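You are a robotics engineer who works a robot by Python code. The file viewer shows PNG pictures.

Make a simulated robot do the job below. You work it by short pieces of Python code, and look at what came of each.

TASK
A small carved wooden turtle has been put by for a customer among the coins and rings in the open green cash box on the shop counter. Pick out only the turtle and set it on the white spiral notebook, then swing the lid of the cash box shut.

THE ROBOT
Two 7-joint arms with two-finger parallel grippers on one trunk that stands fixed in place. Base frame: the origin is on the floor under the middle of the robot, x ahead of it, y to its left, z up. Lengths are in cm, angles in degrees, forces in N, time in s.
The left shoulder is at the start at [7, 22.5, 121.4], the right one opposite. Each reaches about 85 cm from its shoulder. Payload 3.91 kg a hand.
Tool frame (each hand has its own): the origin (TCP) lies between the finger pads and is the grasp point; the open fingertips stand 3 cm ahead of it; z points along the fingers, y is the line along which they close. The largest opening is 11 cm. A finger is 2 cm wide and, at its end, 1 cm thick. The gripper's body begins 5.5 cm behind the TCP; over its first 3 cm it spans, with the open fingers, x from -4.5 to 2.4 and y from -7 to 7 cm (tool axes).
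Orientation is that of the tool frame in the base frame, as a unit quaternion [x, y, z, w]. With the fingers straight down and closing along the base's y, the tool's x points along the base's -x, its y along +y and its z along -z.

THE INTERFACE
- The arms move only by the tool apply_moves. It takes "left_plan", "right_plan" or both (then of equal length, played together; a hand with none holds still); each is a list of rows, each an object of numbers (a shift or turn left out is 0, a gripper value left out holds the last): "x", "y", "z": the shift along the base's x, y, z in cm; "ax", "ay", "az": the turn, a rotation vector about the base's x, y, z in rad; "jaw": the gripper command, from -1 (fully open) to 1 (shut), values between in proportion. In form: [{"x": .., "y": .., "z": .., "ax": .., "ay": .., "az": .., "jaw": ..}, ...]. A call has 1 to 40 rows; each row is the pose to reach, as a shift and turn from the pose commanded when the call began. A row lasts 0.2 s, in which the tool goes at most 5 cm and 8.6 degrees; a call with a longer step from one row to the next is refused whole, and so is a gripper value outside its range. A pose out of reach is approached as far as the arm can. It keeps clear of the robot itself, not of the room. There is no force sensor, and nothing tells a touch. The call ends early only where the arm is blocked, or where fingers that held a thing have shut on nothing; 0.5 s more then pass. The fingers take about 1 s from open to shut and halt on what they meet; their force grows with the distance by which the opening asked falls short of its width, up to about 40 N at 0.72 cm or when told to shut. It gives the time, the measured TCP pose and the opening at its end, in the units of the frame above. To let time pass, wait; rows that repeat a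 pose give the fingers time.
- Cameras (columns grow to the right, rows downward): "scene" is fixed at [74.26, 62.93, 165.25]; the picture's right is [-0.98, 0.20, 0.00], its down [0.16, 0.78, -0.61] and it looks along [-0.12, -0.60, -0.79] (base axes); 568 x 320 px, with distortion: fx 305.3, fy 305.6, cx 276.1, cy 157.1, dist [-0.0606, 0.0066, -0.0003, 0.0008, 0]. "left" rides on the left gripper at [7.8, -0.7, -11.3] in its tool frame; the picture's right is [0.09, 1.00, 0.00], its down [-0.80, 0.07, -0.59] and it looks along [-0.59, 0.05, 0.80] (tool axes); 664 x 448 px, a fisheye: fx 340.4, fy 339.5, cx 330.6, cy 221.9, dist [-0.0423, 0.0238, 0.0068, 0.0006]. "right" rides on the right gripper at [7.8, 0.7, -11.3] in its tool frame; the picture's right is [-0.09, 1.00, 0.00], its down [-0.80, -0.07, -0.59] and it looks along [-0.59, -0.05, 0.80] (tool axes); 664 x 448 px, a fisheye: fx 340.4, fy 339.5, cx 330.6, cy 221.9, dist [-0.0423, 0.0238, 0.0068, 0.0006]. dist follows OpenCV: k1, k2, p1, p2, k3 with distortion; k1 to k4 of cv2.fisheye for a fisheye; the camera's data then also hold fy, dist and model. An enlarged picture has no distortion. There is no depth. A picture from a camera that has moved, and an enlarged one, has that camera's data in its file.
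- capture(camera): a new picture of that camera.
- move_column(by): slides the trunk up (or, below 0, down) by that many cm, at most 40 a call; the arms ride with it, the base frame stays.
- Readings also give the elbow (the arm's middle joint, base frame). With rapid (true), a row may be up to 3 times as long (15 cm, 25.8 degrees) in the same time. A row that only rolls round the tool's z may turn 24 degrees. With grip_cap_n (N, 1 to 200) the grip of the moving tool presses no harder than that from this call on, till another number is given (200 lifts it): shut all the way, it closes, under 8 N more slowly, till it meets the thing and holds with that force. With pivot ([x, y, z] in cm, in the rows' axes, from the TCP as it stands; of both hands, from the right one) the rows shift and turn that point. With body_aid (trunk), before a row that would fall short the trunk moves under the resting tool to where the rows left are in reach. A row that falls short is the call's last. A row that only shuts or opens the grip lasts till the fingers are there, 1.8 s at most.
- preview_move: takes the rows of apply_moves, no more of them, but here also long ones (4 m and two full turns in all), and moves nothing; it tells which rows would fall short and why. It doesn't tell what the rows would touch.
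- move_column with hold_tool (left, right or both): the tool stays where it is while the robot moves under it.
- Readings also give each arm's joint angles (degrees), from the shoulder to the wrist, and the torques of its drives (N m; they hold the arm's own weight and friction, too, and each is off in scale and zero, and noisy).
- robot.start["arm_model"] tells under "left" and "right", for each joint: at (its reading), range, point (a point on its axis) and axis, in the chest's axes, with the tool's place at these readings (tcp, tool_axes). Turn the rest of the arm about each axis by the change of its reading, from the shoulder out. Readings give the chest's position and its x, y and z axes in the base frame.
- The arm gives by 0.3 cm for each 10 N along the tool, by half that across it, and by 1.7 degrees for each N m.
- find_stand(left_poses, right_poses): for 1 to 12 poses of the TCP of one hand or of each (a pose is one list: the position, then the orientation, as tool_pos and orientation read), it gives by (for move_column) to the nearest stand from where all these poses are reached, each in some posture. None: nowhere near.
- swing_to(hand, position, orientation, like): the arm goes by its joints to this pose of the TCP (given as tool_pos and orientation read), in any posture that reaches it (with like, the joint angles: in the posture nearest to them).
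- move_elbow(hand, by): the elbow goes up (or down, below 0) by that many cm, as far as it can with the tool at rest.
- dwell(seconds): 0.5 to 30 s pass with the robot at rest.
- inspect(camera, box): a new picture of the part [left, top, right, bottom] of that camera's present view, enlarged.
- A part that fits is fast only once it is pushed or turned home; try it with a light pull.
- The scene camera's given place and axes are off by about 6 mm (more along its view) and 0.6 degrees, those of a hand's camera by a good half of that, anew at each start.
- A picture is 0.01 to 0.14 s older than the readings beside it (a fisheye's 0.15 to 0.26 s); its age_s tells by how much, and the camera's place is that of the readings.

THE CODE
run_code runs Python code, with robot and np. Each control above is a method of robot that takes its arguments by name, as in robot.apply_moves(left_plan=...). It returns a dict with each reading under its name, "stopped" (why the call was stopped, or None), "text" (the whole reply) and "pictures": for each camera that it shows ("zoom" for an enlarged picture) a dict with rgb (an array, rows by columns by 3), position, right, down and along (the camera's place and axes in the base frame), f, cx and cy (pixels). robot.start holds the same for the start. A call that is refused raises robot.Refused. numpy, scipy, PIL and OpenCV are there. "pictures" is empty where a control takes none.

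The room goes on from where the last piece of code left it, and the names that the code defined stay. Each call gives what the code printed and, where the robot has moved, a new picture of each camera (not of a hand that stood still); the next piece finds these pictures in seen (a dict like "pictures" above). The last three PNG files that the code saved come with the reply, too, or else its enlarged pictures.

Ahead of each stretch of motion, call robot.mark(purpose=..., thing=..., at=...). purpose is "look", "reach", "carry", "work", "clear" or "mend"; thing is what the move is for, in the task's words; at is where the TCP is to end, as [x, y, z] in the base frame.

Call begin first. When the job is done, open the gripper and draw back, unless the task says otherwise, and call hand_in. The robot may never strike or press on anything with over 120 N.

Request:
begin()

```text
The code runs in /workdir/runs/start0.
clock: 0.0
left_tool_pos: [56.48, 24.38, 119.44]
left_orientation: [0.001, 1.0, -0.001, -0.001]
left_gripper_width: 11.03
left_joint angles: [141.2, 17.5, -142.4, 68.6, -83.8, 55.1, 120.8]
left_joint torques: [14.5, -1.45, 2.75, -4.47, 0.01, 0.06, 0.02]
left_elbow: [26.4, 30.26, 142.85]
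right_tool_pos: [59.46, -13.45, 120.13]
right_orientation: [0.0, 1.0, 0.0, 0.001]
right_gripper_width: 11.01
right_joint angles: [135.0, -1.8, -145.3, 52.0, -84.2, 67.1, 123.2]
right_joint torques: [20.19, -0.19, 2.4, -5.05, 0.01, 0.36, -0.01]
right_elbow: [29.4, -20.45, 141.61]
trunk travel left (down, up): [-70.9, 23.1]
chest position: [0.65, 0.09, 121.42]
chest axes: [[1.0, -0.0004, -0.0049], [0.0004, 1.0, -0.0006], [0.0049, 0.0006, 1.0]]
at 0 s; pictures: scene, right, left
```

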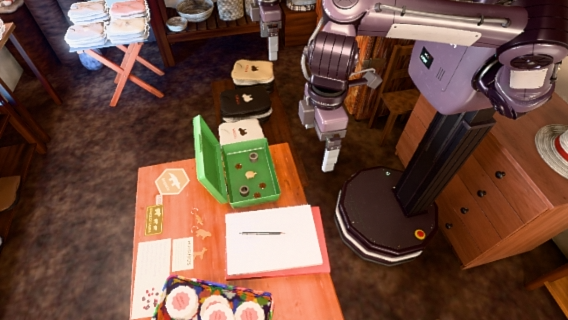

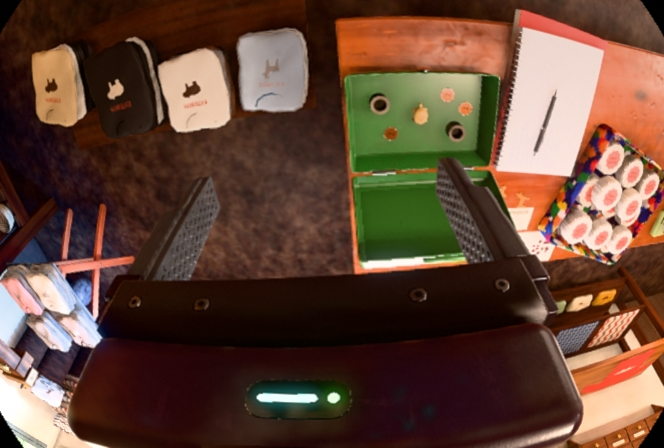

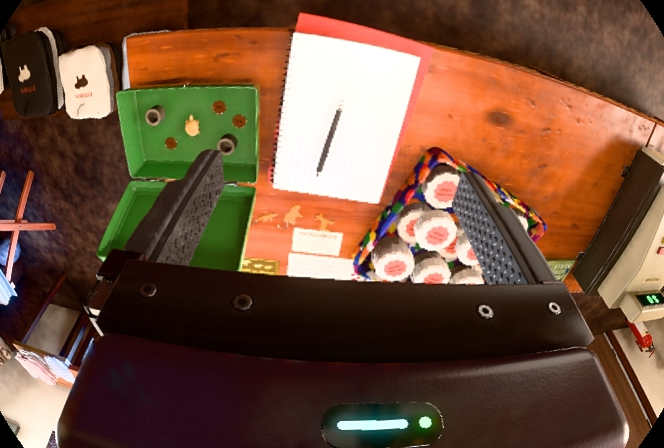

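```python
import cv2, json
from PIL import Image
print(robot.start.keys())
print(robot.start['arm_model'])
for c,p in robot.start['pictures'].items():
    print(c,{k:v for k,v in p.items() if k!='rgb'})
Z={}
Z['s']=robot.inspect(camera='scene',box=[180,100,300,220])['pictures']['zoom']
Z['r']=robot.inspect(camera='right',box=[335,55,515,190])['pictures']['zoom']
Z['l']=robot.inspect(camera='left',box=[105,70,275,200])['pictures']['zoom']
for c,p in Z.items():
    print(c,p['rgb'].shape,{k:v for k,v in p.items() if k!='rgb'})
```

```text
dict_keys(['stopped', 'text', 'clock', 'left_tool_pos', 'left_orientation', 'left_gripper_width', 'left_joint angles', 'left_joint torques', 'left_elbow', 'right_tool_pos', 'right_orientation', 'right_gripper_width', 'right_joint angles', 'right_joint torques', 'right_elbow', 'trunk travel left (down, up)', 'chest position', 'chest axes', 'pictures', 'arm_model'])
{'left': {'at': [141.22, 17.47, -142.41, 68.64, -83.76, 55.08, 120.75], 'range': [[-66.0, 170.0], [-23.0, 147.0], [-147.0, 147.0], [2.0, 144.0], [-84.0, 84.0], [-115.0, 115.0], [-172.0, 172.0]], 'point': [[6.41, 15.42, 0.06], [6.41, 22.42, 0.07], [11.75, 25.12, 6.79], [25.69, 30.25, 21.77], [51.91, 18.91, 21.87], [55.1, 24.19, 17.61], [55.15, 24.2, 12.11]], 'axis': [[0.0, -1.0, -0.0006], [-0.7826, -0.0004, 0.6225], [-0.5938, -0.2997, -0.7467], [0.3293, 0.7562, -0.5654], [-0.2856, -0.4909, -0.823], [-0.8588, 0.5122, -0.0075], [-0.0092, -0.0008, 1.0]], 'slides': [False, False, False, False, False, False, False], 'tcp': [55.28, 24.21, -1.39], 'tool_axes': [[-1.0, 0.001, -0.0092], [0.001, 1.0, 0.0008], [0.0092, 0.0008, -1.0]]}, 'right': {'at': [134.96, -1.82, -145.34, 52.01, -84.21, 67.14, 123.2], 'range': [[-66.0, 170.0], [-23.0, 147.0], [-147.0, 147.0], [2.0, 144.0], [-84.0, 84.0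], [-115.0, 115.0], [-172.0, 172.0]], 'point': [[6.41, -15.58, 0.04], [6.41, -22.58, 0.04], [12.74, -22.29, 6.42], [28.67, -20.5, 20.15], [54.25, -7.82, 21.16], [58.07, -13.6, 18.28], [58.13, -13.6, 12.78]], 'axis': [[0.0, -1.0, -0.0006], [0.7101, 0.0004, -0.7041], [0.7038, 0.0313, 0.7097], [-0.4223, 0.8218, 0.3824], [0.203, -0.3254, 0.9235], [0.8364, 0.5481, 0.0093], [0.0108, 0.0005, -0.9999]], 'slides': [False, False, False, False, False, False, False], 'tcp': [58.27, -13.59, -0.72], 'tool_axes': [[-0.9999, -0.0006, -0.0108], [-0.0006, 1.0, 0.0005], [0.0108, 0.0005, -0.9999]]}}
scene {'position': array([ 74.26,  62.93, 165.25]), 'right': array([-0.9792,  0.2031,  0.    ]), 'down': array([ 0.1608,  0.7754, -0.6106]), 'along': array([-0.124 , -0.5979, -0.7919]), 'f': 305.3, 'cx': 276.1, 'cy': 157.1, 'fy': 305.6, 'dist': array([-0.0606,  0.0066, -0.0003,  0.0008,  0.    ]), 'model': 'radial', 'age_s': 0.036}
right {'position': array([ 51.65, -12.87, 131.36]), 'right': array([ 0.0867,  0.9962, -0.0022]), 'down': array([ 0.8013, -0.0683,  0.5944]), 'along': array([ 0.592 , -0.0533, -0.8041]), 'f': 340.4, 'cx': 330.6, 'cy': 221.9, 'fy': 339.5, 'dist': array([-0.0423,  0.0238,  0.0068,  0.0006]), 'model': 'fisheye', 'age_s': 0.223}
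left {'position': array([ 48.49,  23.72, 130.74]), 'right': array([-8.630e-02,  9.962e-01, -7.000e-04]), 'down': array([0.8018, 0.0698, 0.5935]), 'along': array([ 0.5913,  0.0506, -0.8048]), 'f': 340.4, 'cx': 330.6, 'cy': 221.9, 'fy': 339.5, 'dist': array([-0.0423,  0.0238,  0.0068,  0.0006]), 'model': 'fisheye', 'age_s': 0.177}
s (319, 568, 3) {'position': array([ 74.26,  62.93, 165.25]), 'right': array([-0.9792,  0.2031,  0.    ]), 'down': array([ 0.1608,  0.7754, -0.6106]), 'along': array([-0.124 , -0.5979, -0.7919]), 'f': 805.0, 'cx': 380.3, 'cy': 151.6, 'age_s': 0.036}
r (664, 664, 3) {'position': array([ 51.65, -12.87, 131.36]), 'right': array([ 0.0867,  0.9962, -0.0022]), 'down': array([ 0.8013, -0.0683,  0.5944]), 'along': array([ 0.592 , -0.0533, -0.8041]), 'f': 996.1, 'cx': -13.1, 'cy': 685.8, 'age_s': 0.223}
l (664, 664, 3) {'position': array([ 48.49,  23.72, 130.74]), 'right': array([-8.630e-02,  9.962e-01, -7.000e-04]), 'down': array([0.8018, 0.0698, 0.5935]), 'along': array([ 0.5913,  0.0506, -0.8048]), 'f': 936.5, 'cx': 818.6, 'cy': 638.7, 'age_s': 0.177}
at 0 s; pictures: 002_zoom.png, 003_zoom.png, 004_zoom.png
```

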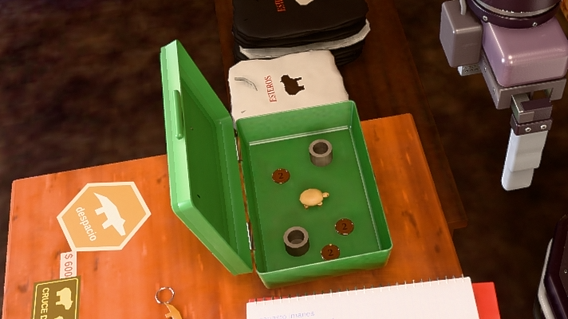

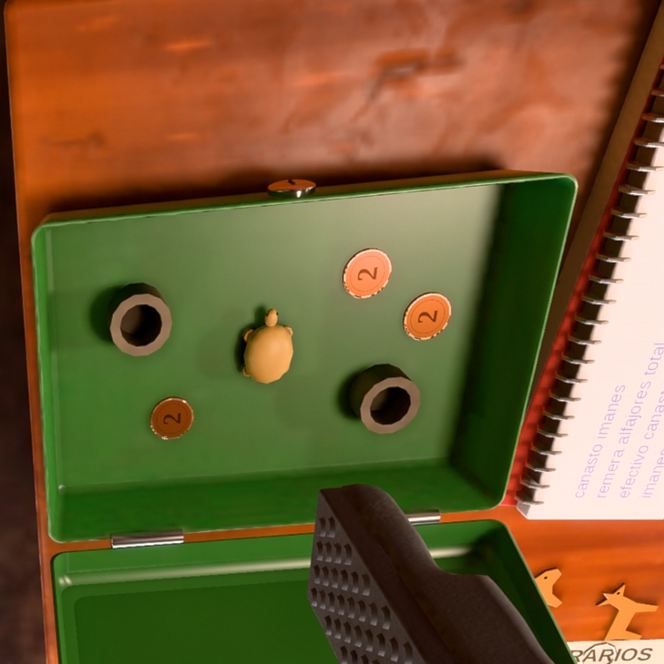

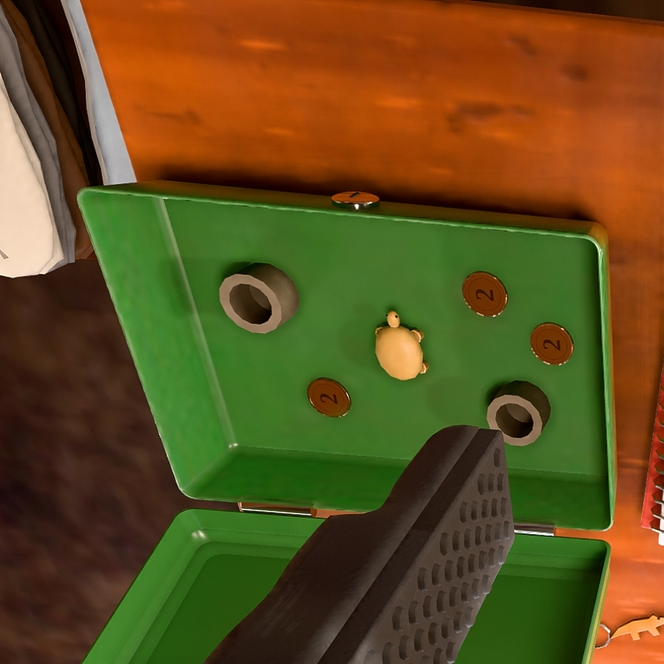

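```python
def ray(p,uv):
    u,v=uv
    fx=p['f'];fy=p.get('fy',fx)
    if 'dist' in p:
        K=np.array([[fx,0,p['cx']],[0,fy,p['cy']],[0,0,1.]])
        pt=np.array([[[u,v]]],float)
        if p['model']=='fisheye': x,y=cv2.fisheye.undistortPoints(pt,K,np.array(p['dist'],float))[0,0]
        else: x,y=cv2.undistortPoints(pt,K,np.array(p['dist'],float))[0,0]
    else: x=(u-p['cx'])/fx;y=(v-p['cy'])/fy
    d=x*np.array(p['right'])+y*np.array(p['down'])+np.array(p['along'])
    return np.array(p['position'],float),d/np.linalg.norm(d)
def proj(p,X):
    d=np.array(X,float)-p['position']
    c=np.array([d@p['right'],d@p['down'],d@p['along']])
    fx=p['f'];fy=p.get('fy',fx)
    K=np.array([[fx,0,p['cx']],[0,fy,p['cy']],[0,0,1.]])
    if 'dist' in p:
        if p['model']=='fisheye': return cv2.fisheye.projectPoints(c.reshape(1,1,3),np.zeros(3),np.zeros(3),K,np.array(p['dist'],float))[0].ravel()
        return cv2.projectPoints(c.reshape(1,1,3),np.zeros(3),np.zeros(3),K,np.array(p['dist'],float))[0].ravel()
    return np.array([fx*c[0]/c[2]+p['cx'],fy*c[1]/c[2]+p['cy']])
def tri(*obs):
    A=np.zeros((3,3));b=np.zeros(3);R=[]
    for p,uv in obs:
        o,d=ray(p,uv);M=np.eye(3)-np.outer(d,d);A+=M;b+=M@o;R.append((o,M))
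    X=np.linalg.solve(A,b)
    return X.round(2),[round(float(np.linalg.norm(M@(X-o))),2) for o,M in R]
def onz(p,uv,z):
    o,d=ray(p,uv);return (o+d*(z-o[2])/d[2]).round(2)
S,R_,L=Z['s'],Z['r'],Z['l']
pts={'turtle shell':((312,196),(268,354),(399,353)),
'head':((326,194.5),(271.5,317),(393,318)),
'coinA':((280.5,176),(172,418),(329,397)),
'coinB':((344,227),(367,273),(485,294)),
'coinC':((330,252),(427,316),(552,343)),
'ring1':((320,148),(141,324),(250,303)),
'ring2':((296,237),(390,404),(515,419)),
'corner near -y':((354,101),(34,224),(79,190)),
'corner near +y':((391,250),(577,175),(606,234)),
'corner hinge -y':((236,120),(49,541),(184,497)),
'corner hinge +y':((257,274),(503,506),(611,529)),
}
for k,(a,b,c) in pts.items():
    print(k,tri((S,a),(R_,b),(L,c)),tri((R_,b),(L,c)))
Z['r2']=robot.inspect(camera='right',box=[340,160,530,280])['pictures']['zoom']
Z['l2']=robot.inspect(camera='left',box=[255,5,445,215])['pictures']['zoom']
Z['s2']=robot.inspect(camera='scene',box=[185,108,255,212])['pictures']['zoom']
```

```text
turtle shell (array([70.58,  0.76, 75.83]), [0.25, 0.46, 0.67]) (array([70.22,  0.75, 76.56]), [0.51, 0.51])
head (array([68.61,  0.78, 75.69]), [0.32, 0.48, 0.75]) (array([68.2 ,  0.78, 76.57]), [0.54, 0.54])
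coinA (array([74.25, -4.36, 74.75]), [0.37, 0.5, 0.8]) (array([73.65, -4.3 , 75.93]), [0.53, 0.53])
coinB (array([67.04,  5.93, 74.83]), [0.33, 0.43, 0.71]) (array([66.67,  5.9 , 75.55]), [0.52, 0.52])
coinC (array([69.54,  9.52, 75.01]), [0.27, 0.42, 0.66]) (array([69.25,  9.49, 75.46]), [0.51, 0.51])
ring1 (array([68.09, -6.48, 76.81]), [0.47, 0.47, 0.88]) (array([67.52, -6.36, 78.04]), [0.54, 0.54])
ring2 (array([73.62,  7.5 , 76.98]), [0.21, 0.42, 0.59]) (array([73.28,  7.43, 77.59]), [0.46, 0.46])
corner near -y (array([ 62.16, -11.94,  79.39]), [0.55, 0.42, 0.91]) (array([ 61.67, -11.71,  80.69]), [0.51, 0.51])
corner near +y (array([62.16, 13.65, 79.43]), [0.55, 0.4, 0.86]) (array([61.9 , 13.78, 79.42]), [0.61, 0.61])
corner hinge -y (array([ 79.2 , -11.99,  79.49]), [0.53, 0.46, 0.79]) (array([ 78.46, -11.84,  80.84]), [0.41, 0.41])
corner hinge +y (array([78.97, 13.58, 80.01]), [0.17, 0.38, 0.51]) (array([78.61, 13.46, 80.55]), [0.4, 0.4])
at 0 s; pictures: 005_zoom.png, 006_zoom.png, 007_zoom.png
```

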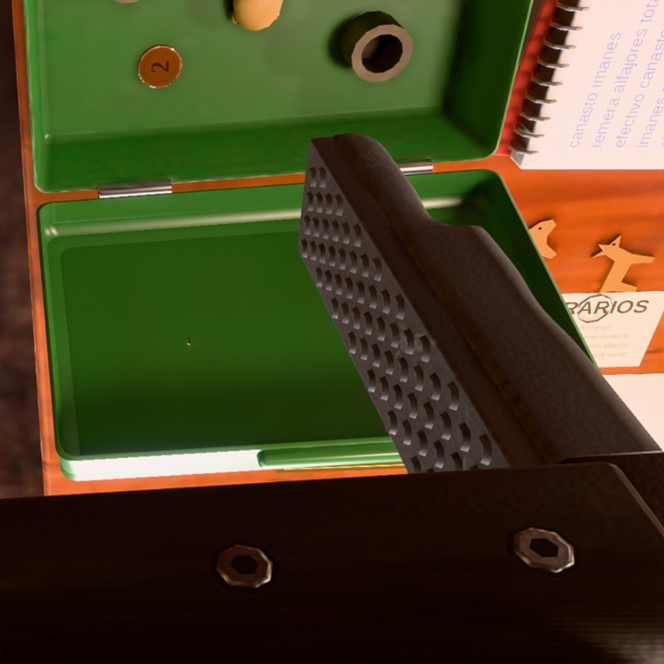

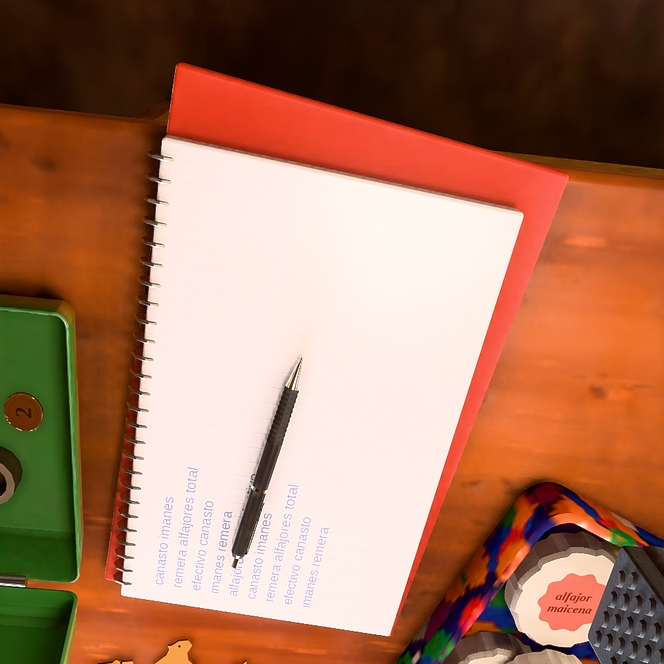

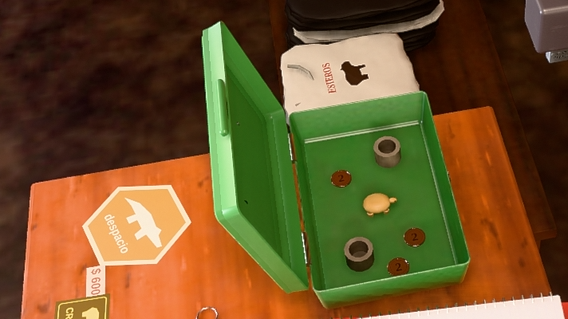

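```python
Z['r3']=robot.inspect(camera='right',box=[470,5,630,190])['pictures']['zoom']
Z['s3']=robot.inspect(camera='scene',box=[205,195,350,285])['pictures']['zoom']
Z['s4']=robot.inspect(camera='scene',box=[170,110,265,165])['pictures']['zoom']
```

```text
at 0 s; pictures: 008_zoom.png, 009_zoom.png, 010_zoom.png
```

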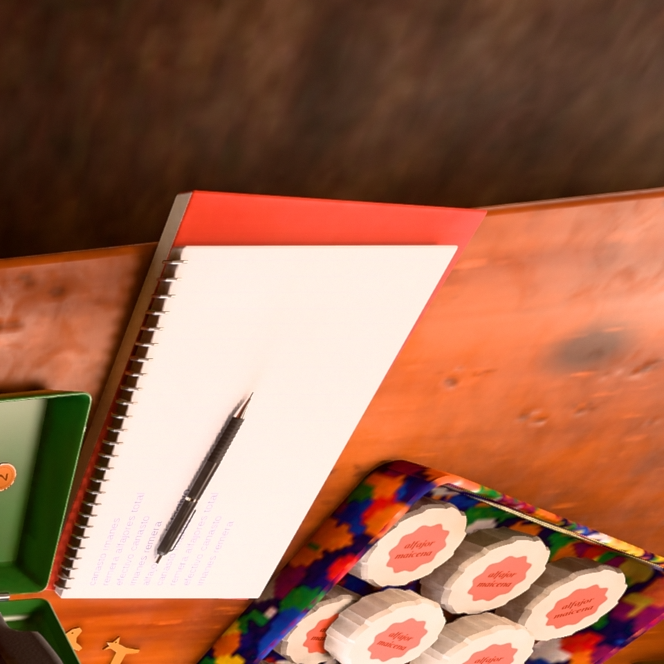

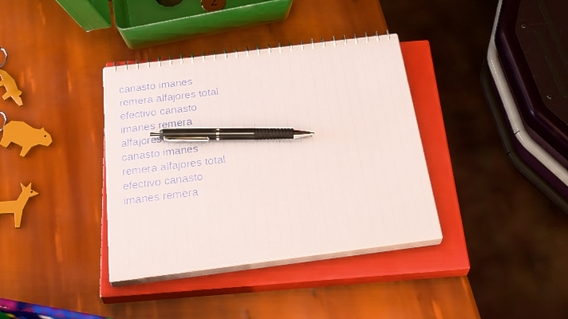

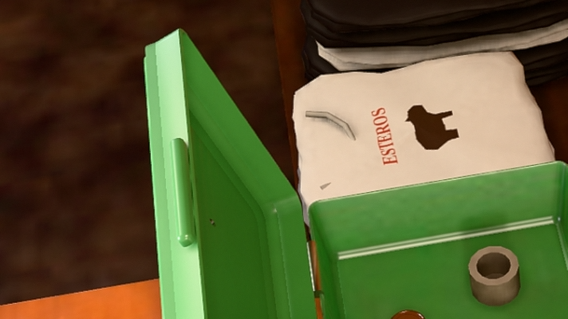

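```python
Z['s5']=robot.inspect(camera='scene',box=[185,158,280,212])['pictures']['zoom']
Z['l3']=robot.inspect(camera='left',box=[85,165,275,290])['pictures']['zoom']
Z['r4']=robot.inspect(camera='right',box=[365,65,475,160])['pictures']['zoom']
```

```text
at 0 s; pictures: 011_zoom.png, 012_zoom.png, 013_zoom.png
```

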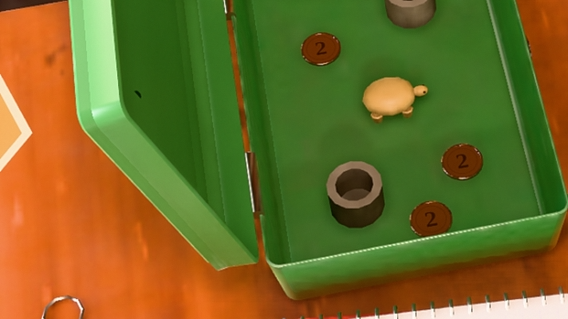

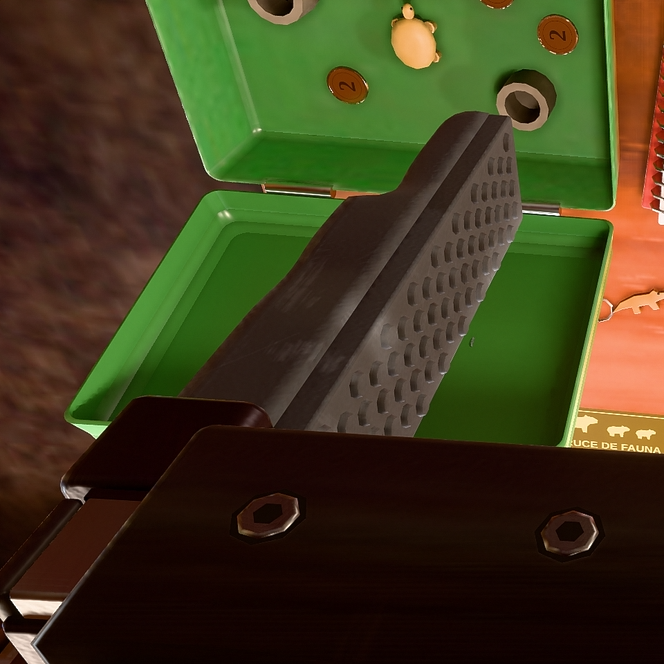

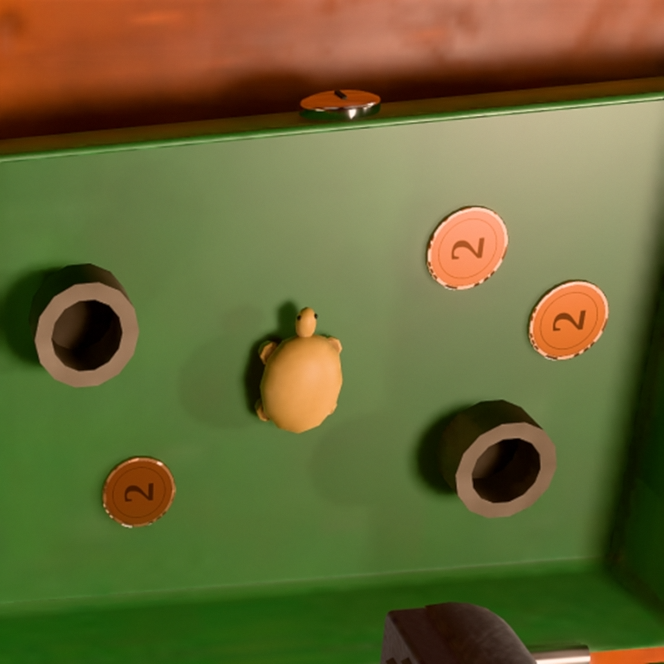

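```python
from scipy.optimize import least_squares
from scipy.spatial.transform import Rotation as Rot
OBS={k:[('s',a),('r',b),('l',c)] for k,(a,b,c) in pts.items()}
OBS['pen tip']=[('s3',(315,132.5)),('r3',(252.5,392)),('l2',(301.5,356))]
OBS['pen end']=[('s3',(150,134)),('r3',(157,561)),('l2',(235,568))]
OBS['nb near +y']=[('s3',(442,238)),('r3',(458,246)),('l2',(523,213))]
OBS['nb far +y']=[('s3',(110,282)),('r3',(259,597)),('l2',(390,635))]
OBS['nb near -y']=[('s3',(397,34)),('r3',(185,246)),('l2',(162,139))]
OBS['nb far -y']=[('s3',(103,68)),('r3',(60,597)),('l2',(121,595))]
OBS['red near +y']=[('s3',(469,267)),('r3',(486,210)),('l2',(569,177))]
OBS['red near -y']=[('s3',(429,41)),('r3',(193,191)),('l2',(177,64))]
OBS['lid -y tip']=[('s4',(182,30)),('r2',(60,455)),('l3',(66,418))]
OBS['lid pin -y']=[('s4',(212,222)),('r2',(188,342))]
OBS['lid pin +y']=[('s5',(138,94)),('l3',(472,341))]
OBS['lip -y']=[('s4',(178,140)),('r2',(260,458))]
W={k:1. for k in OBS}
for k in OBS:
    if 'corner' in k or 'tip' in k and 'lid' in k or 'lip' in k: W[k]=0.3
def adj(p,c):
    q=dict(p);B=np.array([p['right'],p['down'],p['along']]).T
    q['position']=np.array(p['position'])+B@c[:3]
    B2=B@Rot.from_rotvec(c[3:]).as_matrix()
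    q['right'],q['down'],q['along']=B2.T
    return q
def BA(extra=None):
    keys=list(OBS)
    X0=np.array([tri(*[(Z[n],uv) for n,uv in OBS[k]])[0] for k in keys])
    def res(v):
        C={'s':v[0:6],'r':v[6:12],'l':v[12:18]};X=v[18:].reshape(-1,3);r=[]
        A={n:adj(Z[n],C[n[0]]) for n in Z}
        for k,x in zip(keys,X):
            for n,uv in OBS[k]: r+=list((proj(A[n],x)-uv)*W.get(k,1.))
        r+=list(C['s']/np.array([.35,.35,.6,.006,.006,.006]))
        for c in 'rl': r+=list(C[c]/np.array([.2,.2,.3,.0036,.0036,.0036]))
        P=dict(zip(keys,X))
        for g in (['coinA','coinB','coinC'],['nb near +y','nb far +y','nb near -y','nb far -y'],['ring1','ring2']):
            z=np.array([P[k][2] for k in g]);r+=list((z-z.mean())/0.05)
        return np.array(r)
    s=least_squares(res,np.r_[np.zeros(18),X0.ravel()],loss='soft_l1',f_scale=2.,x_scale='jac')
    v=s.x;C={'s':v[0:6],'r':v[6:12],'l':v[12:18]}
    cov=np.linalg.inv(s.jac.T@s.jac);sd=np.sqrt(np.diag(cov))[18:].reshape(-1,3)
    P=dict(zip(keys,v[18:].reshape(-1,3)))
    for c in C: print(c,C[c][:3].round(2),np.degrees(C[c][3:]).round(2))
    A={n:adj(Z[n],C[n[0]]) for n in Z}
    for k,e in zip(keys,sd): print(k,P[k].round(2),e.round(2),[round(float(np.linalg.norm(proj(A[n],P[k])-uv)),1) for n,uv in OBS[k]])
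    return C,P,A
C,P,A=BA()
```

```text
s [ 0.14 -0.14 -1.49] [0.34 0.3  0.44]
r [ 0.1  -0.12 -0.28] [0.18 0.07 0.1 ]
l [-0.18  0.06  0.75] [-0.27  0.09 -0.32]
turtle shell [70.25  1.   76.97] [0.3  0.21 0.53] [0.9, 0.3, 0.4]
head [68.26  1.03 76.94] [0.29 0.21 0.53] [0.1, 0.5, 0.5]
coinA [73.78 -4.03 76.09] [0.32 0.22 0.54] [0.6, 0.4, 0.6]
coinB [66.7   6.1  76.08] [0.28 0.2  0.53] [0.6, 0.0, 0.2]
coinC [69.21  9.64 76.08] [0.29 0.21 0.53] [0.8, 0.5, 0.8]
ring1 [67.69 -6.09 78.14] [0.29 0.22 0.52] [0.8, 0.6, 0.6]
ring2 [73.21  7.63 78.12] [0.31 0.2  0.52] [0.3, 0.3, 0.5]
corner near -y [ 61.88 -11.42  80.76] [0.29 0.28 0.59] [0.3, 1.7, 1.8]
corner near +y [61.92 13.78 80.22] [0.28 0.24 0.56] [3.3, 2.1, 3.4]
corner hinge -y [ 78.68 -11.57  80.74] [0.41 0.3  0.62] [0.9, 1.0, 1.3]
corner hinge +y [78.5  13.62 81.  ] [0.38 0.25 0.57] [1.4, 0.5, 0.9]
pen tip [63.13 26.66 79.71] [0.26 0.26 0.5 ] [0.5, 0.6, 0.4]
pen end [77.12 23.81 79.8 ] [0.33 0.25 0.5 ] [0.4, 1.2, 0.9]
nb near +y [54.93 37.54 79.11] [0.25 0.33 0.5 ] [0.4, 0.6, 0.5]
nb far +y [82.   35.27 79.1 ] [0.36 0.32 0.5 ] [0.3, 0.6, 0.6]
nb near -y [53.32 18.5  79.11] [0.24 0.22 0.5 ] [0.4, 0.7, 0.8]
nb far -y [80.43 16.13 79.08] [0.35 0.23 0.5 ] [0.6, 0.8, 0.1]
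red near +y [53.17 39.88 77.55] [0.25 0.35 0.53] [0.6, 1.3, 1.1]
red near -y [50.23 18.99 77.41] [0.25 0.23 0.52] [1.0, 0.3, 0.2]
lid -y tip [ 83.5  -11.46  97.21] [0.38 0.26 0.41] [2.1, 1.3, 2.9]
lid pin -y [83.81 -4.22 88.83] [0.36 0.21 0.43] [0.3, 0.3]
lid pin +y [83.73  6.34 88.72] [0.36 0.21 0.44] [0.3, 0.4]
lip -y [84.04 -2.49 97.66] [0.38 0.24 0.4 ] [0.9, 0.8]
at 0 s; pictures: none, as the robot has not moved
```

```python
R0=Rot.from_quat([0,1,0,0])
def ori(lean,roll=0,yaw=0):
    return Rot.from_euler('z',yaw,degrees=True)*Rot.from_euler('y',-lean,degrees=True)*Rot.from_euler('z',roll,degrees=True)*R0
print(ori(15).as_matrix().round(2))
def pose(p,R): return [float(v) for v in p]+[float(v) for v in R.as_quat()]
for lean in (0,5,10,15,20,25):
    R=ori(lean);tz=R.as_matrix()[:,2]
    p=np.array([70.3,1,76.4])-3*tz
    try: print(lean,robot.find_stand(left_poses=[pose(p,R),pose(p+[0,0,10],R)])['text'])
    except Exception as e: print(lean,e)
for roll in (90,-90):
  for lean in (40,45,50,55,60):
    R=ori(lean,roll)
    try: print(roll,lean,robot.find_stand(left_poses=[pose([81.7,3,94.2],R),pose([60,3,84],ori(60,roll))])['text'])
    except Exception as e: print(lean,e)
robot.inspect(camera='scene',box=[230,0,450,180])
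```

```text
[[-0.97  0.    0.26]
 [ 0.    1.    0.  ]
 [-0.26  0.   -0.97]]
0 by: None
5 by: None
10 by: None
15 by: -20.0
20 by: -20.0
25 by: -20.0
90 40 by: None
90 45 by: None
90 50 by: None
90 55 by: -10.0
90 60 by: -10.0
-90 40 by: None
-90 45 by: None
-90 50 by: None
-90 55 by: -10.0
-90 60 by: -10.0
at 0 s; pictures: scene, 030_zoom.png
```

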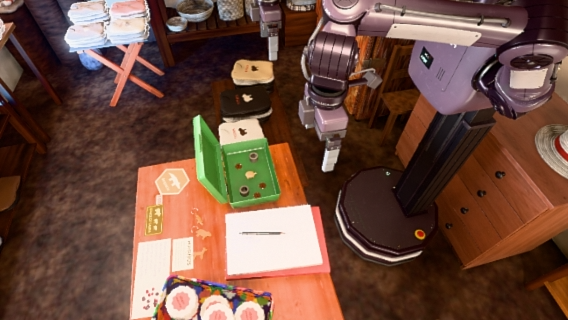

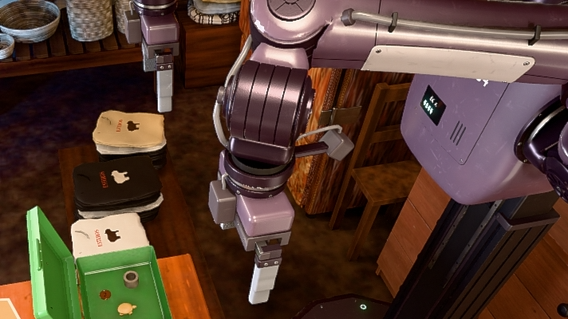

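```python
AM=robot.start['arm_model'];CH=np.array(robot.start['chest position']);CA=np.array(robot.start['chest axes']).T
def fk(h,q,dz=0):
    m=AM[h];Rm=np.eye(3);t=np.zeros(3);ps=[]
    for i in range(7):
        a=np.array(m['axis'][i]);p=np.array(m['point'][i])
        ps.append(Rm@p+t)
        Ri=Rot.from_rotvec(a/np.linalg.norm(a)*np.radians(q[i]-m['at'][i])).as_matrix()
        t=t+Rm@(p-Ri@p);Rm=Rm@Ri
    tcp=Rm@np.array(m['tcp'])+t;T=Rm@np.array(m['tool_axes']).T
    o=CH+[0,0,dz]
    return CA@tcp+o,CA@T,[CA@p+o for p in ps]
print(fk('left',AM['left']['at'])[:2])
def ik(h,p,R,q0,dz=0):
    rg=np.array(AM[h]['range']);q0=np.clip(q0,rg[:,0]+.01,rg[:,1]-.01)
    def r(q):
        t,T,_=fk(h,q,dz)
        return np.r_[t-p,30*Rot.from_matrix(T@R.as_matrix().T).as_rotvec(),0.002*(q-q0)]
    s=least_squares(r,q0,bounds=(rg[:,0],rg[:,1]))
    return s.x,np.linalg.norm(s.fun[:6])
from scipy.spatial.transform import Slerp
def trace(h,wps,q,dz,n=8,show=True):
    t,T,_=fk(h,q,dz);prev=(t,Rot.from_matrix(T))
    for name,p,R in wps:
        sl=Slerp([0,1],Rot.concatenate([prev[1],R]));em=0
        for s in np.linspace(0,1,n+1)[1:]:
            q,e=ik(h,prev[0]+(np.array(p)-prev[0])*s,sl(s),q,dz);em=max(em,e)
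        prev=(np.array(p,float),R)
        ps=fk(h,q,dz)[2]
        if show: print('  ',name,q.round(0),'err',round(em,2),'elbow',ps[3].round(0),'J5',ps[4].round(0),'J6',ps[5].round(0))
    return q
for dz in (-10,-15,-20):
  for lean in (12,15,20):
    R=ori(lean);tz=R.as_matrix()[:,2];p=np.array([70.3,1,76.5])-3*tz
    print(dz,lean)
    q=trace('left',[('pre',p-12*tz,R),('grasp',p,R)],np.array(AM['left']['at']),dz)
```

```text
(array([ 55.932873,  24.277054, 119.744602]), array([[-1.00004468e+00,  1.40392000e-03,  4.30032000e-03],
       [ 1.39448000e-03,  1.00000008e+00,  1.96320000e-04],
       [-4.30060000e-03,  1.95100000e-04, -1.00004556e+00]]))
-10 12
   pre [ 109.  -12. -136.   40.  -61.   39.  150.] err 0.0 elbow [ 35.  15. 119.] J5 [ 58.  -1. 115.] J6 [ 63.   1. 110.]
   grasp [  88.  -20. -147.   17.  -53.   42.  149.] err 0.58 elbow [ 35.  11. 109.] J5 [ 60.  -1. 103.] J6 [65.  1. 98.]
-10 15
   pre [ 111.   -7. -131.   50.  -60.   30.  153.] err 0.0 elbow [ 35.  17. 121.] J5 [ 57.  -1. 115.] J6 [ 61.   1. 109.]
   grasp [  92.  -17. -145.   26.  -50.   36.  153.] err 0.0 elbow [ 35.  13. 111.] J5 [ 59.  -1. 103.] J6 [65.  1. 98.]
-10 20
   pre [ 113.   -2. -127.   62.  -57.   19.  159.] err 0.0 elbow [ 35.  20. 122.] J5 [ 54.   0. 114.] J6 [ 59.   1. 108.]
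   grasp [  96.  -11. -137.   39.  -49.   21.  155.] err 0.0 elbow [ 36.  15. 113.] J5 [ 58.  -0. 103.] J6 [63.  1. 97.]
-15 12
   pre [ 113.  -14. -138.   38.  -63.   46.  148.] err 0.0 elbow [ 34.  14. 116.] J5 [ 58.  -2. 114.] J6 [ 63.   1. 110.]
   grasp [  94.  -20. -147.   19.  -56.   46.  148.] err 0.19 elbow [ 35.  11. 107.] J5 [ 60.  -2. 102.] J6 [66.  1. 98.]
-15 15
   pre [ 116.   -8. -131.   48.  -63.   36.  151.] err 0.0 elbow [ 34.  17. 118.] J5 [ 56.  -1. 114.] J6 [ 61.   1. 109.]
   grasp [  99.  -15. -141.   31.  -54.   36.  151.] err 0.0 elbow [ 36.  13. 109.] J5 [ 59.  -1. 103.] J6 [65.  1. 98.]
-15 20
   pre [ 118.   -2. -126.   61.  -60.   24.  157.] err 0.0 elbow [ 34.  20. 120.] J5 [ 54.  -0. 114.] J6 [ 59.   1. 108.]
   grasp [ 102.  -10. -135.   43.  -52.   23.  154.] err 0.0 elbow [ 36.  16. 111.] J5 [ 58.  -0. 103.] J6 [63.  1. 97.]
-20 12
   pre [ 117.  -17. -144.   33.  -65.   56.  146.] err 0.0 elbow [ 33.  13. 113.] J5 [ 57.  -2. 113.] J6 [ 63.   1. 110.]
   grasp [ 100.  -20. -147.   21.  -59.   50.  147.] err 0.15 elbow [ 35.  11. 105.] J5 [ 60.  -2. 102.] J6 [66.  1. 98.]
-20 15
   pre [ 120.  -11. -133.   43.  -66.   43.  148.] err 0.0 elbow [ 33.  15. 115.] J5 [ 56.  -2. 114.] J6 [ 61.   1. 109.]
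   grasp [ 104.  -15. -140.   33.  -57.   39.  150.] err 0.0 elbow [ 35.  14. 107.] J5 [ 59.  -1. 102.] J6 [65.  1. 98.]
-20 20
   pre [ 123.   -3. -126.   58.  -64.   30.  155.] err 0.0 elbow [ 33.  19. 117.] J5 [ 53.  -1. 113.] J6 [ 59.   1. 108.]
   grasp [ 107.   -9. -133.   45.  -55.   27.  154.] err 0.0 elbow [ 36.  16. 109.] J5 [ 58.  -0. 102.] J6 [63.  1. 97.]
at 0 s; pictures: none, as the robot has not moved
```

```python
dz=-13
R=ori(16);tz=R.as_matrix()[:,2];p=np.array([70.3,1,76.5])-3*tz
pl=np.array([60,23,79.6])-3*tz
q=trace('left',[('pre',p-12*tz,R),('grasp',p,R),('lift',p-10*tz,R),('over',pl+[0,0,5],R),('place',pl,R),('up',pl+[0,0,8],R)],np.array(AM['left']['at']),dz)
for roll in (90,-90):
  for lean in (50,55):
   for y in (2,8):
    print(roll,lean,y)
    trace('left',[('prelid',[75,y,101],ori(lean,roll)),('lid',[81.7,y,94.2],ori(lean,roll)),('mid',[68,y,94],ori(55,roll)),('end',[60,y,84],ori(60,roll))],q,dz)
```

```text
pre [ 114.   -6. -130.   52.  -61.   31.  153.] err 0.0 elbow [ 35.  18. 120.] J5 [ 56.  -1. 114.] J6 [ 61.   1. 109.]
   grasp [  97.  -14. -140.   32.  -52.   32.  152.] err 0.0 elbow [ 36.  14. 110.] J5 [ 59.  -1. 103.] J6 [64.  1. 98.]
   lift [ 112.   -7. -131.   50.  -59.   30.  154.] err 0.0 elbow [ 35.  17. 118.] J5 [ 56.  -1. 113.] J6 [ 61.   1. 107.]
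   over [ 125.   34. -136.   92.  -55.   15.  147.] err 0.0 elbow [ 29.  38. 122.] J5 [ 50.  22. 112.] J6 [ 54.  23. 106.]
   place [ 120.   33. -137.   91.  -50.   10.  147.] err 0.0 elbow [ 30.  38. 120.] J5 [ 51.  22. 108.] J6 [ 54.  23. 101.]
   up [ 129.   33. -135.   92.  -57.   18.  146.] err 0.0 elbow [ 28.  38. 123.] J5 [ 50.  22. 115.] J6 [ 54.  23. 109.]
90 50 2
   prelid [ 73.   2. -37.  59. -50. -70. 172.] err 0.14 elbow [ 36.  22. 101.] J5 [ 58.   9. 114.] J6 [ 60.   2. 113.]
   lid [ 79.  -3. -48.  33. -31. -51. 161.] err 0.0 elbow [ 37.  19. 104.] J5 [ 62.   7. 108.] J6 [ 67.   2. 106.]
   mid [ 55.  12. -44.  87. -38. -75. 172.] err 0.0 elbow [32. 28. 93.] J5 [ 50.   9. 105.] J6 [ 52.   2. 105.]
   end [ 54.  29. -75. 103.  -6. -74. 172.] err 0.0 elbow [29. 35. 93.] J5 [41.  9. 94.] J6 [44.  2. 94.]
90 50 8
   prelid [ 70.   8. -32.  65. -56. -69. 172.] err 0.0 elbow [ 36.  26. 100.] J5 [ 58.  15. 114.] J6 [ 60.   8. 113.]
   lid [ 75.   6. -45.  43. -35. -52. 160.] err 0.0 elbow [ 36.  24. 102.] J5 [ 62.  14. 108.] J6 [ 67.   8. 106.]
   mid [ 51.  18. -37.  92. -45. -72. 172.] err 0.0 elbow [31. 31. 92.] J5 [ 50.  15. 105.] J6 [ 52.   8. 105.]
   end [ 50.  38. -69. 109.  -9. -69. 172.] err 0.0 elbow [26. 40. 93.] J5 [41. 15. 94.] J6 [44.  8. 94.]
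90 55 2
   prelid [ 71.   6. -43.  65. -44. -68. 172.] err 0.0 elbow [ 36.  24. 100.] J5 [ 57.   9. 113.] J6 [ 59.   2. 112.]
   lid [ 76.   0. -54.  41. -27. -50. 164.] err 0.0 elbow [ 36.  21. 102.] J5 [ 61.   7. 107.] J6 [ 66.   2. 105.]
   mid [ 55.  12. -44.  87. -38. -75. 172.] err 0.0 elbow [32. 28. 93.] J5 [ 50.   9. 105.] J6 [ 52.   2. 105.]
   end [ 54.  29. -75. 103.  -6. -74. 172.] err 0.0 elbow [29. 35. 93.] J5 [41.  9. 94.] J6 [44.  2. 94.]
90 55 8
   prelid [ 68.  13. -38.  70. -49. -66. 172.] err 0.0 elbow [35. 28. 99.] J5 [ 56.  15. 113.] J6 [ 59.   8. 112.]
   lid [ 73.   9. -50.  49. -31. -50. 163.] err 0.0 elbow [ 36.  26. 101.] J5 [ 61.  13. 106.] J6 [ 66.   8. 105.]
   mid [ 51.  18. -37.  92. -45. -72. 172.] err 0.0 elbow [31. 31. 92.] J5 [ 50.  15. 105.] J6 [ 52.   8. 105.]
   end [ 50.  38. -69. 109.  -9. -69. 172.] err 0.0 elbow [26. 40. 93.] J5 [41. 15. 94.] J6 [44.  8. 94.]
-90 50 2
   prelid [ 128.   -8. -147.   63.  -35.   10.   83.] err 0.0 elbow [ 31.  17. 125.] J5 [ 54.   2. 117.] J6 [ 60.   2. 113.]
   lid [ 105.  -14. -147.   31.  -35.   14.   70.] err 0.0 elbow [ 35.  14. 114.] J5 [ 60.   1. 110.] J6 [ 67.   2. 106.]
   mid [ 127.   -0. -138.   86.  -41.  -15.   88.] err 0.0 elbow [ 32.  21. 125.] J5 [ 48.   2. 111.] J6 [ 52.   2. 105.]
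   end [ 119.   -5. -140.  100.  -47.  -38.  104.] err 0.0 elbow [ 34.  19. 122.] J5 [ 41.   1. 100.] J6 [44.  2. 93.]
-90 50 8
   prelid [ 130.    1. -147.   70.  -33.    7.   78.] err 0.0 elbow [ 31.  22. 127.] J5 [ 54.   8. 117.] J6 [ 60.   8. 113.]
   lid [ 111.   -4. -147.   44.  -31.   10.   70.] err 0.0 elbow [ 36.  19. 117.] J5 [ 61.   8. 110.] J6 [ 67.   8. 106.]
   mid [ 130.    8. -143.   93.  -36.  -17.   84.] err 0.0 elbow [ 31.  25. 126.] J5 [ 48.   8. 111.] J6 [ 52.   8. 105.]
   end [ 121.    5. -145.  107.  -39.  -42.   96.] err 0.0 elbow [ 34.  24. 123.] J5 [ 41.   7. 101.] J6 [44.  8. 93.]
-90 55 2
   prelid [ 129.   -8. -147.   67.  -34.    3.   85.] err 0.0 elbow [ 31.  17. 126.] J5 [ 53.   2. 116.] J6 [ 59.   2. 112.]
   lid [ 107.  -12. -147.   39.  -33.    5.   73.] err 0.0 elbow [ 35.  15. 116.] J5 [ 60.   2. 109.] J6 [ 66.   2. 105.]
   mid [ 127.   -1. -139.   86.  -40.  -15.   89.] err 0.0 elbow [ 32.  21. 125.] J5 [ 48.   2. 111.] J6 [ 52.   2. 105.]
   end [ 120.   -5. -141.  100.  -47.  -37.  105.] err 0.0 elbow [ 34.  18. 122.] J5 [ 41.   1. 100.] J6 [44.  2. 93.]
-90 55 8
   prelid [ 131.    2. -147.   74.  -31.   -1.   80.] err 0.0 elbow [ 31.  22. 127.] J5 [ 53.   8. 116.] J6 [ 59.   8. 112.]
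   lid [ 112.   -3. -147.   50.  -29.    2.   72.] err 0.0 elbow [ 35.  20. 118.] J5 [ 60.   8. 109.] J6 [ 66.   8. 105.]
   mid [ 130.    8. -143.   93.  -36.  -17.   84.] err 0.0 elbow [ 31.  25. 126.] J5 [ 48.   8. 111.] J6 [ 52.   8. 105.]
   end [ 121.    5. -145.  107.  -39.  -42.   97.] err 0.0 elbow [ 34.  24. 123.] J5 [ 41.   7. 101.] J6 [44.  8. 93.]
at 0 s; pictures: none, as the robot has not moved
```

```python
ST=dict(robot.start)
def upd(r):
    ST.update({k:v for k,v in r.items() if k!='pictures'});print(r['text']);return r
def cur(h): return np.array(ST[h+'_tool_pos'],float),Rot.from_quat(ST[h+'_orientation'])
def jaw(w): return float(np.clip(1-2*w/11.,-1,1))
def row(p0,R0_,p,R,j=None):
    d=np.array(p)-p0;a=(R*R0_.inv()).as_rotvec()
    r=dict(x=float(d[0]),y=float(d[1]),z=float(d[2]),ax=float(a[0]),ay=float(a[1]),az=float(a[2]))
    if j is not None: r['jaw']=float(j)
    return r
def ease(n):
    t=np.linspace(0,1,n+1)[1:];return t*t*(3-2*t)
def line(h,p,R,n,j0=None,j1=None):
    p0,Ra=cur(h);sl=Slerp([0,1],Rot.concatenate([Ra,R]))
    return [row(p0,Ra,p0+(np.array(p)-p0)*s,sl(s),None if j1 is None else j0+(j1-j0)*s) for s in ease(n)]
RG=ori(16);tz=RG.as_matrix()[:,2];pg=np.array([70.3,1,76.5])-3*tz;pre=pg-10*tz
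robot.mark(purpose='reach',thing='wooden turtle',at=[float(v) for v in pre])
r=upd(robot.move_column(by=-13))
lp=line('left',pre,RG,12,-1,jaw(5.2));pr,Rr=cur('right');rp=line('right',pr+[0,-11,0],Rr,12)
pv=robot.preview_move(left_plan=lp,right_plan=rp);print(pv)
```

```text
clock: 2.2
left_tool_pos: [56.4, 24.26, 106.48]
left_orientation: [0.001, 1.0, -0.002, -0.001]
left_gripper_width: 11.03
left_joint angles: [141.2, 17.3, -142.5, 68.4, -83.8, 55.2, 120.6]
left_joint torques: [14.19, -1.97, 2.92, -4.59, -0.1, 0.2, -0.03]
left_elbow: [26.41, 30.34, 129.93]
right_tool_pos: [59.36, -13.55, 107.26]
right_orientation: [0.0, 1.0, -0.001, 0.0]
right_gripper_width: 11.01
right_joint angles: [134.9, -2.1, -145.9, 51.7, -84.2, 67.7, 123.0]
right_joint torques: [20.16, -0.74, 2.87, -5.2, 0.08, 0.44, -0.11]
right_elbow: [29.64, -20.11, 128.17]
trunk travel left (down, up): [-57.9, 36.1]
chest position: [0.59, 0.06, 108.41]
chest axes: [[1.0, 0.0, -0.0045], [0.0, 1.0, -0.0006], [0.0045, 0.0006, 1.0]]
{'stopped': None, 'text': 'right hand would fall short: row 9, 10, 11, 12 (row 9: joint 3, 5 at its end (1 is at the shoulder); short by 1.2 cm and 1.0 degrees; the last pose is in reach with the trunk moved by 5.0 cm; with body_aid the robot looks for a place from which the rows are in reach)', 'right hand would fall short': 'row 9, 10, 11, 12 (row 9: joint 3, 5 at its end (1 is at the shoulder); short by 1.2 cm and 1.0 degrees; the last pose is in reach with the trunk moved by 5.0 cm; with body_aid the robot looks for a place from which the rows are in reach)', 'pictures': {}}
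at 2 s; pictures: scene, right, left
```

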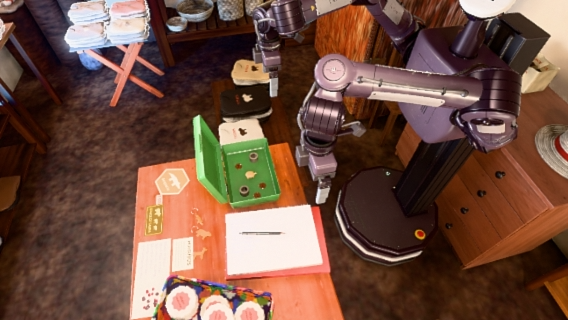

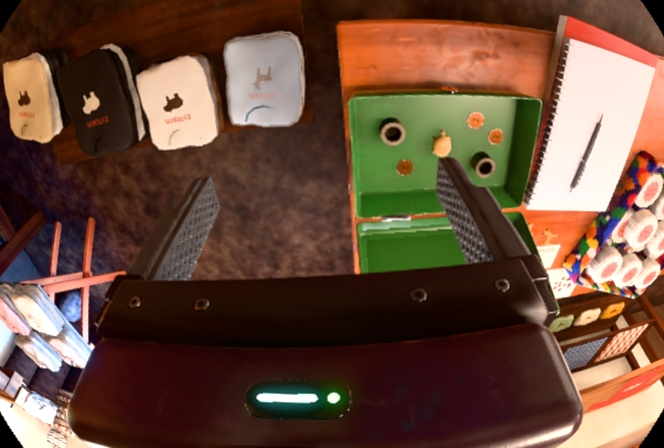

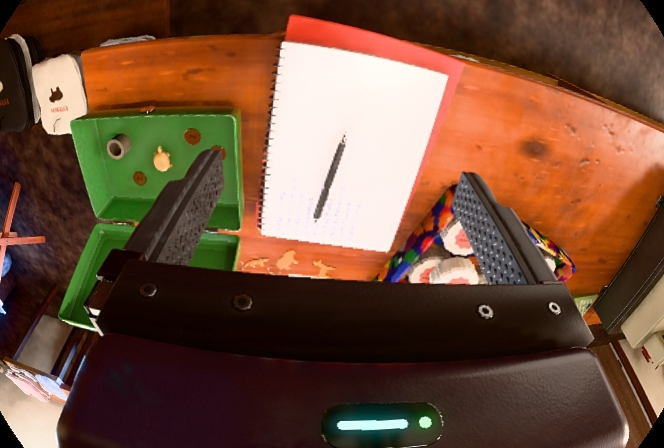

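```python
Z['lB1']=robot.inspect(camera='left',box=[65,95,255,240])['pictures']['zoom']
Z['lB2']=robot.inspect(camera='left',box=[235,10,475,260])['pictures']['zoom']
Z['rB1']=robot.inspect(camera='right',box=[345,80,545,225])['pictures']['zoom']
for d,le in (([0,-11,0],10),([-3,-11,0],0),([0,-11,-3],5)):
    rp=line('right',pr+d,ori(le),12)
    print(d,le,robot.preview_move(left_plan=lp,right_plan=rp)['text'])
```

```text
[0, -11, 0] 10 every row is in reach
[-3, -11, 0] 0 every row is in reach
[0, -11, -3] 5 every row is in reach
at 2 s; pictures: scene, 035_zoom.png, 036_zoom.png, 037_zoom.png
```

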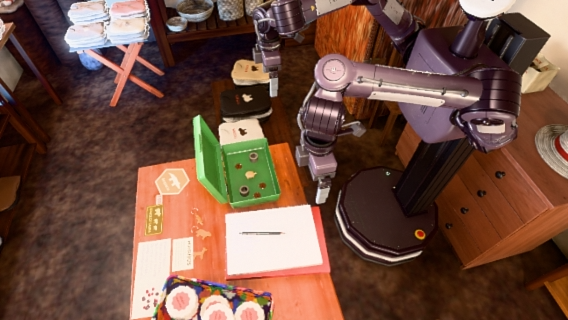

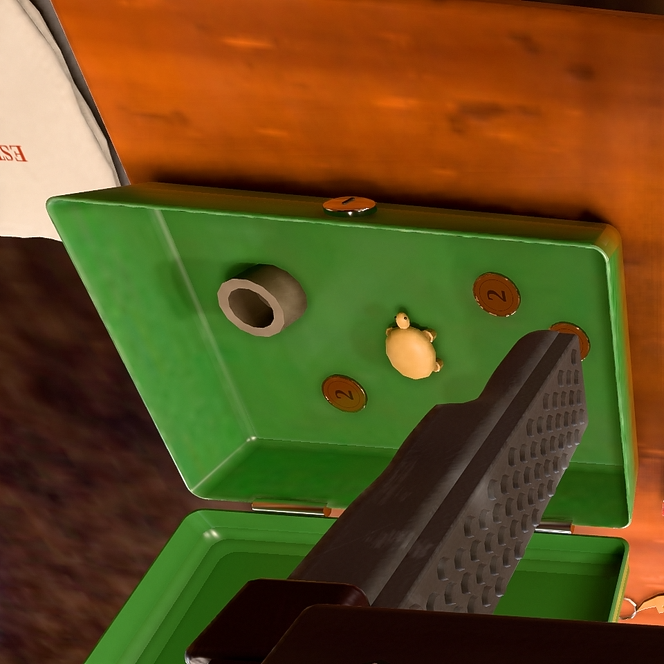

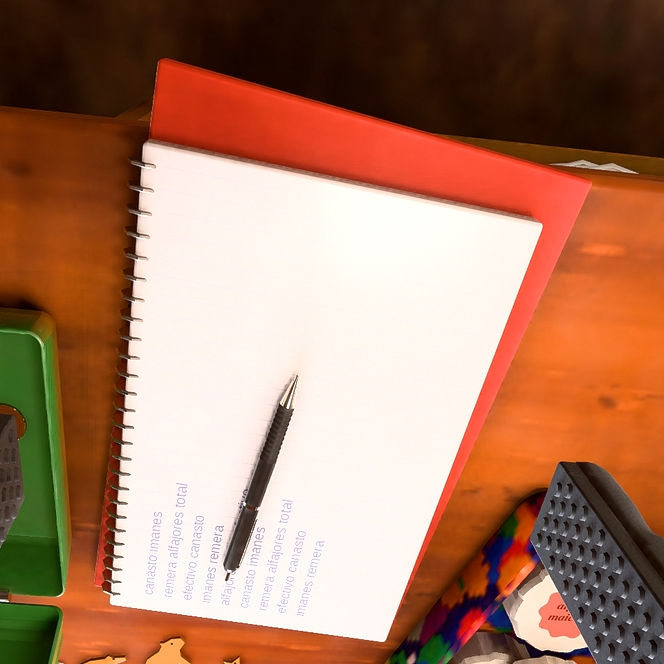

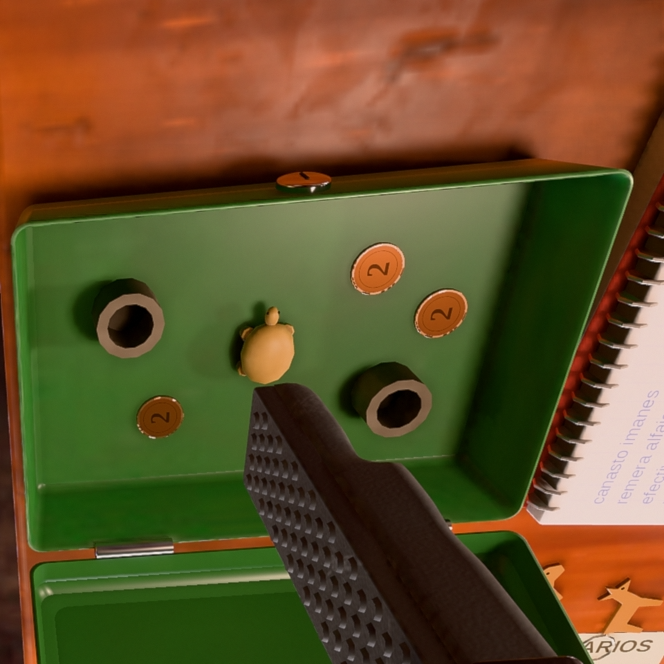

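```python
for k,o in {'turtle shell':[('lB1',(411,353)),('rB1',(267,354))],'head':[('lB1',(402.5,320)),('rB1',(272,316))],
 'coinA':[('lB1',(344.5,393)),('rB1',(160,417))],'coinB':[('lB1',(496.5,294.5)),('rB1',(377.5,268.5))],'coinC':[('rB1',(441,313))],
 'ring1':[('lB1',(251,307)),('rB1',(130.5,325.5))],'ring2':[('rB1',(399,408.5))],
 'pen tip':[('lB2',(296.5,373.5))],'pen end':[('lB2',(227,580))],'nb near +y':[('lB2',(543,224))],'nb far +y':[('lB2',(385,641))],
 'nb near -y':[('lB2',(143,143))],'nb far -y':[('lB2',(110,604))],'red near +y':[('lB2',(591,183))],'red near -y':[('lB2',(159,60))]}.items(): OBS[k]+=o
rp=line('right',pr+[-3,-11,0],Rr,12)
r=upd(robot.apply_moves(left_plan=lp,right_plan=rp))
print(pre)
```

```text
clock: 5.8
left_tool_pos: [66.51, 1.05, 89.07]
left_orientation: [-0.003, 0.99, 0.001, 0.139]
left_gripper_width: 5.29
left_joint angles: [109.8, -4.6, -122.2, 49.8, -66.5, 23.2, 148.5]
left_joint torques: [17.7, 3.17, 3.22, -3.43, 0.36, -0.13, -0.04]
left_elbow: [35.29, 18.27, 117.43]
right_tool_pos: [56.06, -24.64, 107.14]
right_orientation: [0.0, 1.0, 0.0, 0.0]
right_gripper_width: 11.01
right_joint angles: [144.0, 15.8, -146.8, 70.2, -79.9, 58.9, 122.6]
right_joint torques: [18.96, -2.99, 4.64, -4.35, 0.0, 0.28, -0.03]
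right_elbow: [25.61, -29.44, 131.21]
left joints allow a turn about the tool's z of: [340.0, -40.0]
right joints allow a turn about the tool's z of: [50.0, -290.0]
trunk travel left (down, up): [-57.9, 36.1]
chest position: [0.4, -0.15, 108.43]
chest axes: [[1.0, 0.0, -0.0049], [0.0, 1.0, 0.0008], [0.0049, -0.0008, 1.0]]
[66.71671437  1.         88.99640205]
at 6 s; pictures: scene, right, left
```

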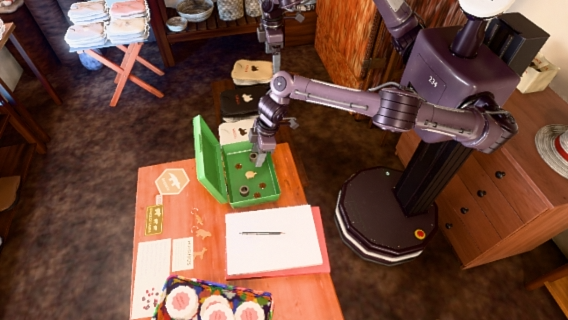

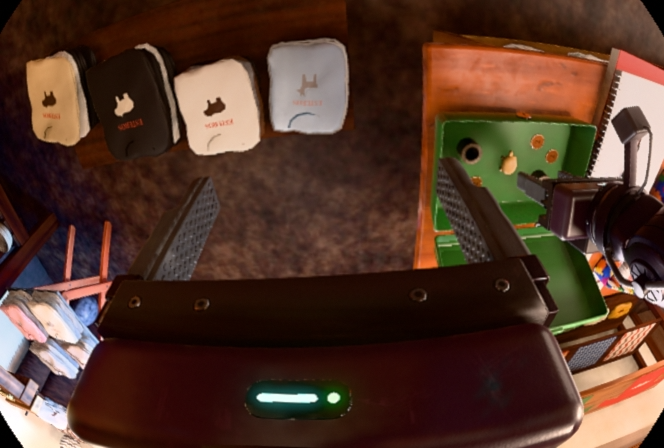

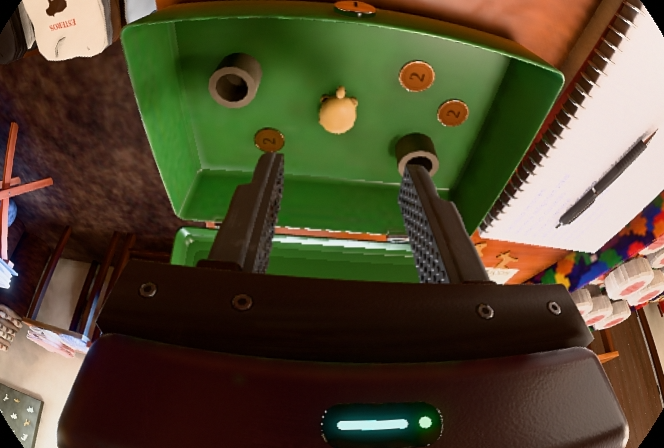

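```python
Z['lC1']=robot.inspect(camera='left',box=[200,20,480,200])['pictures']['zoom']
Z['lC2']=robot.inspect(camera='left',box=[480,110,662,260])['pictures']['zoom']
Z['sC']=robot.inspect(camera='scene',box=[215,138,305,192])['pictures']['zoom']
Z['lC0']=seen['left']
POSE_C=cur('left')
```

```text
at 6 s; pictures: 044_zoom.png, 045_zoom.png, 046_zoom.png
```

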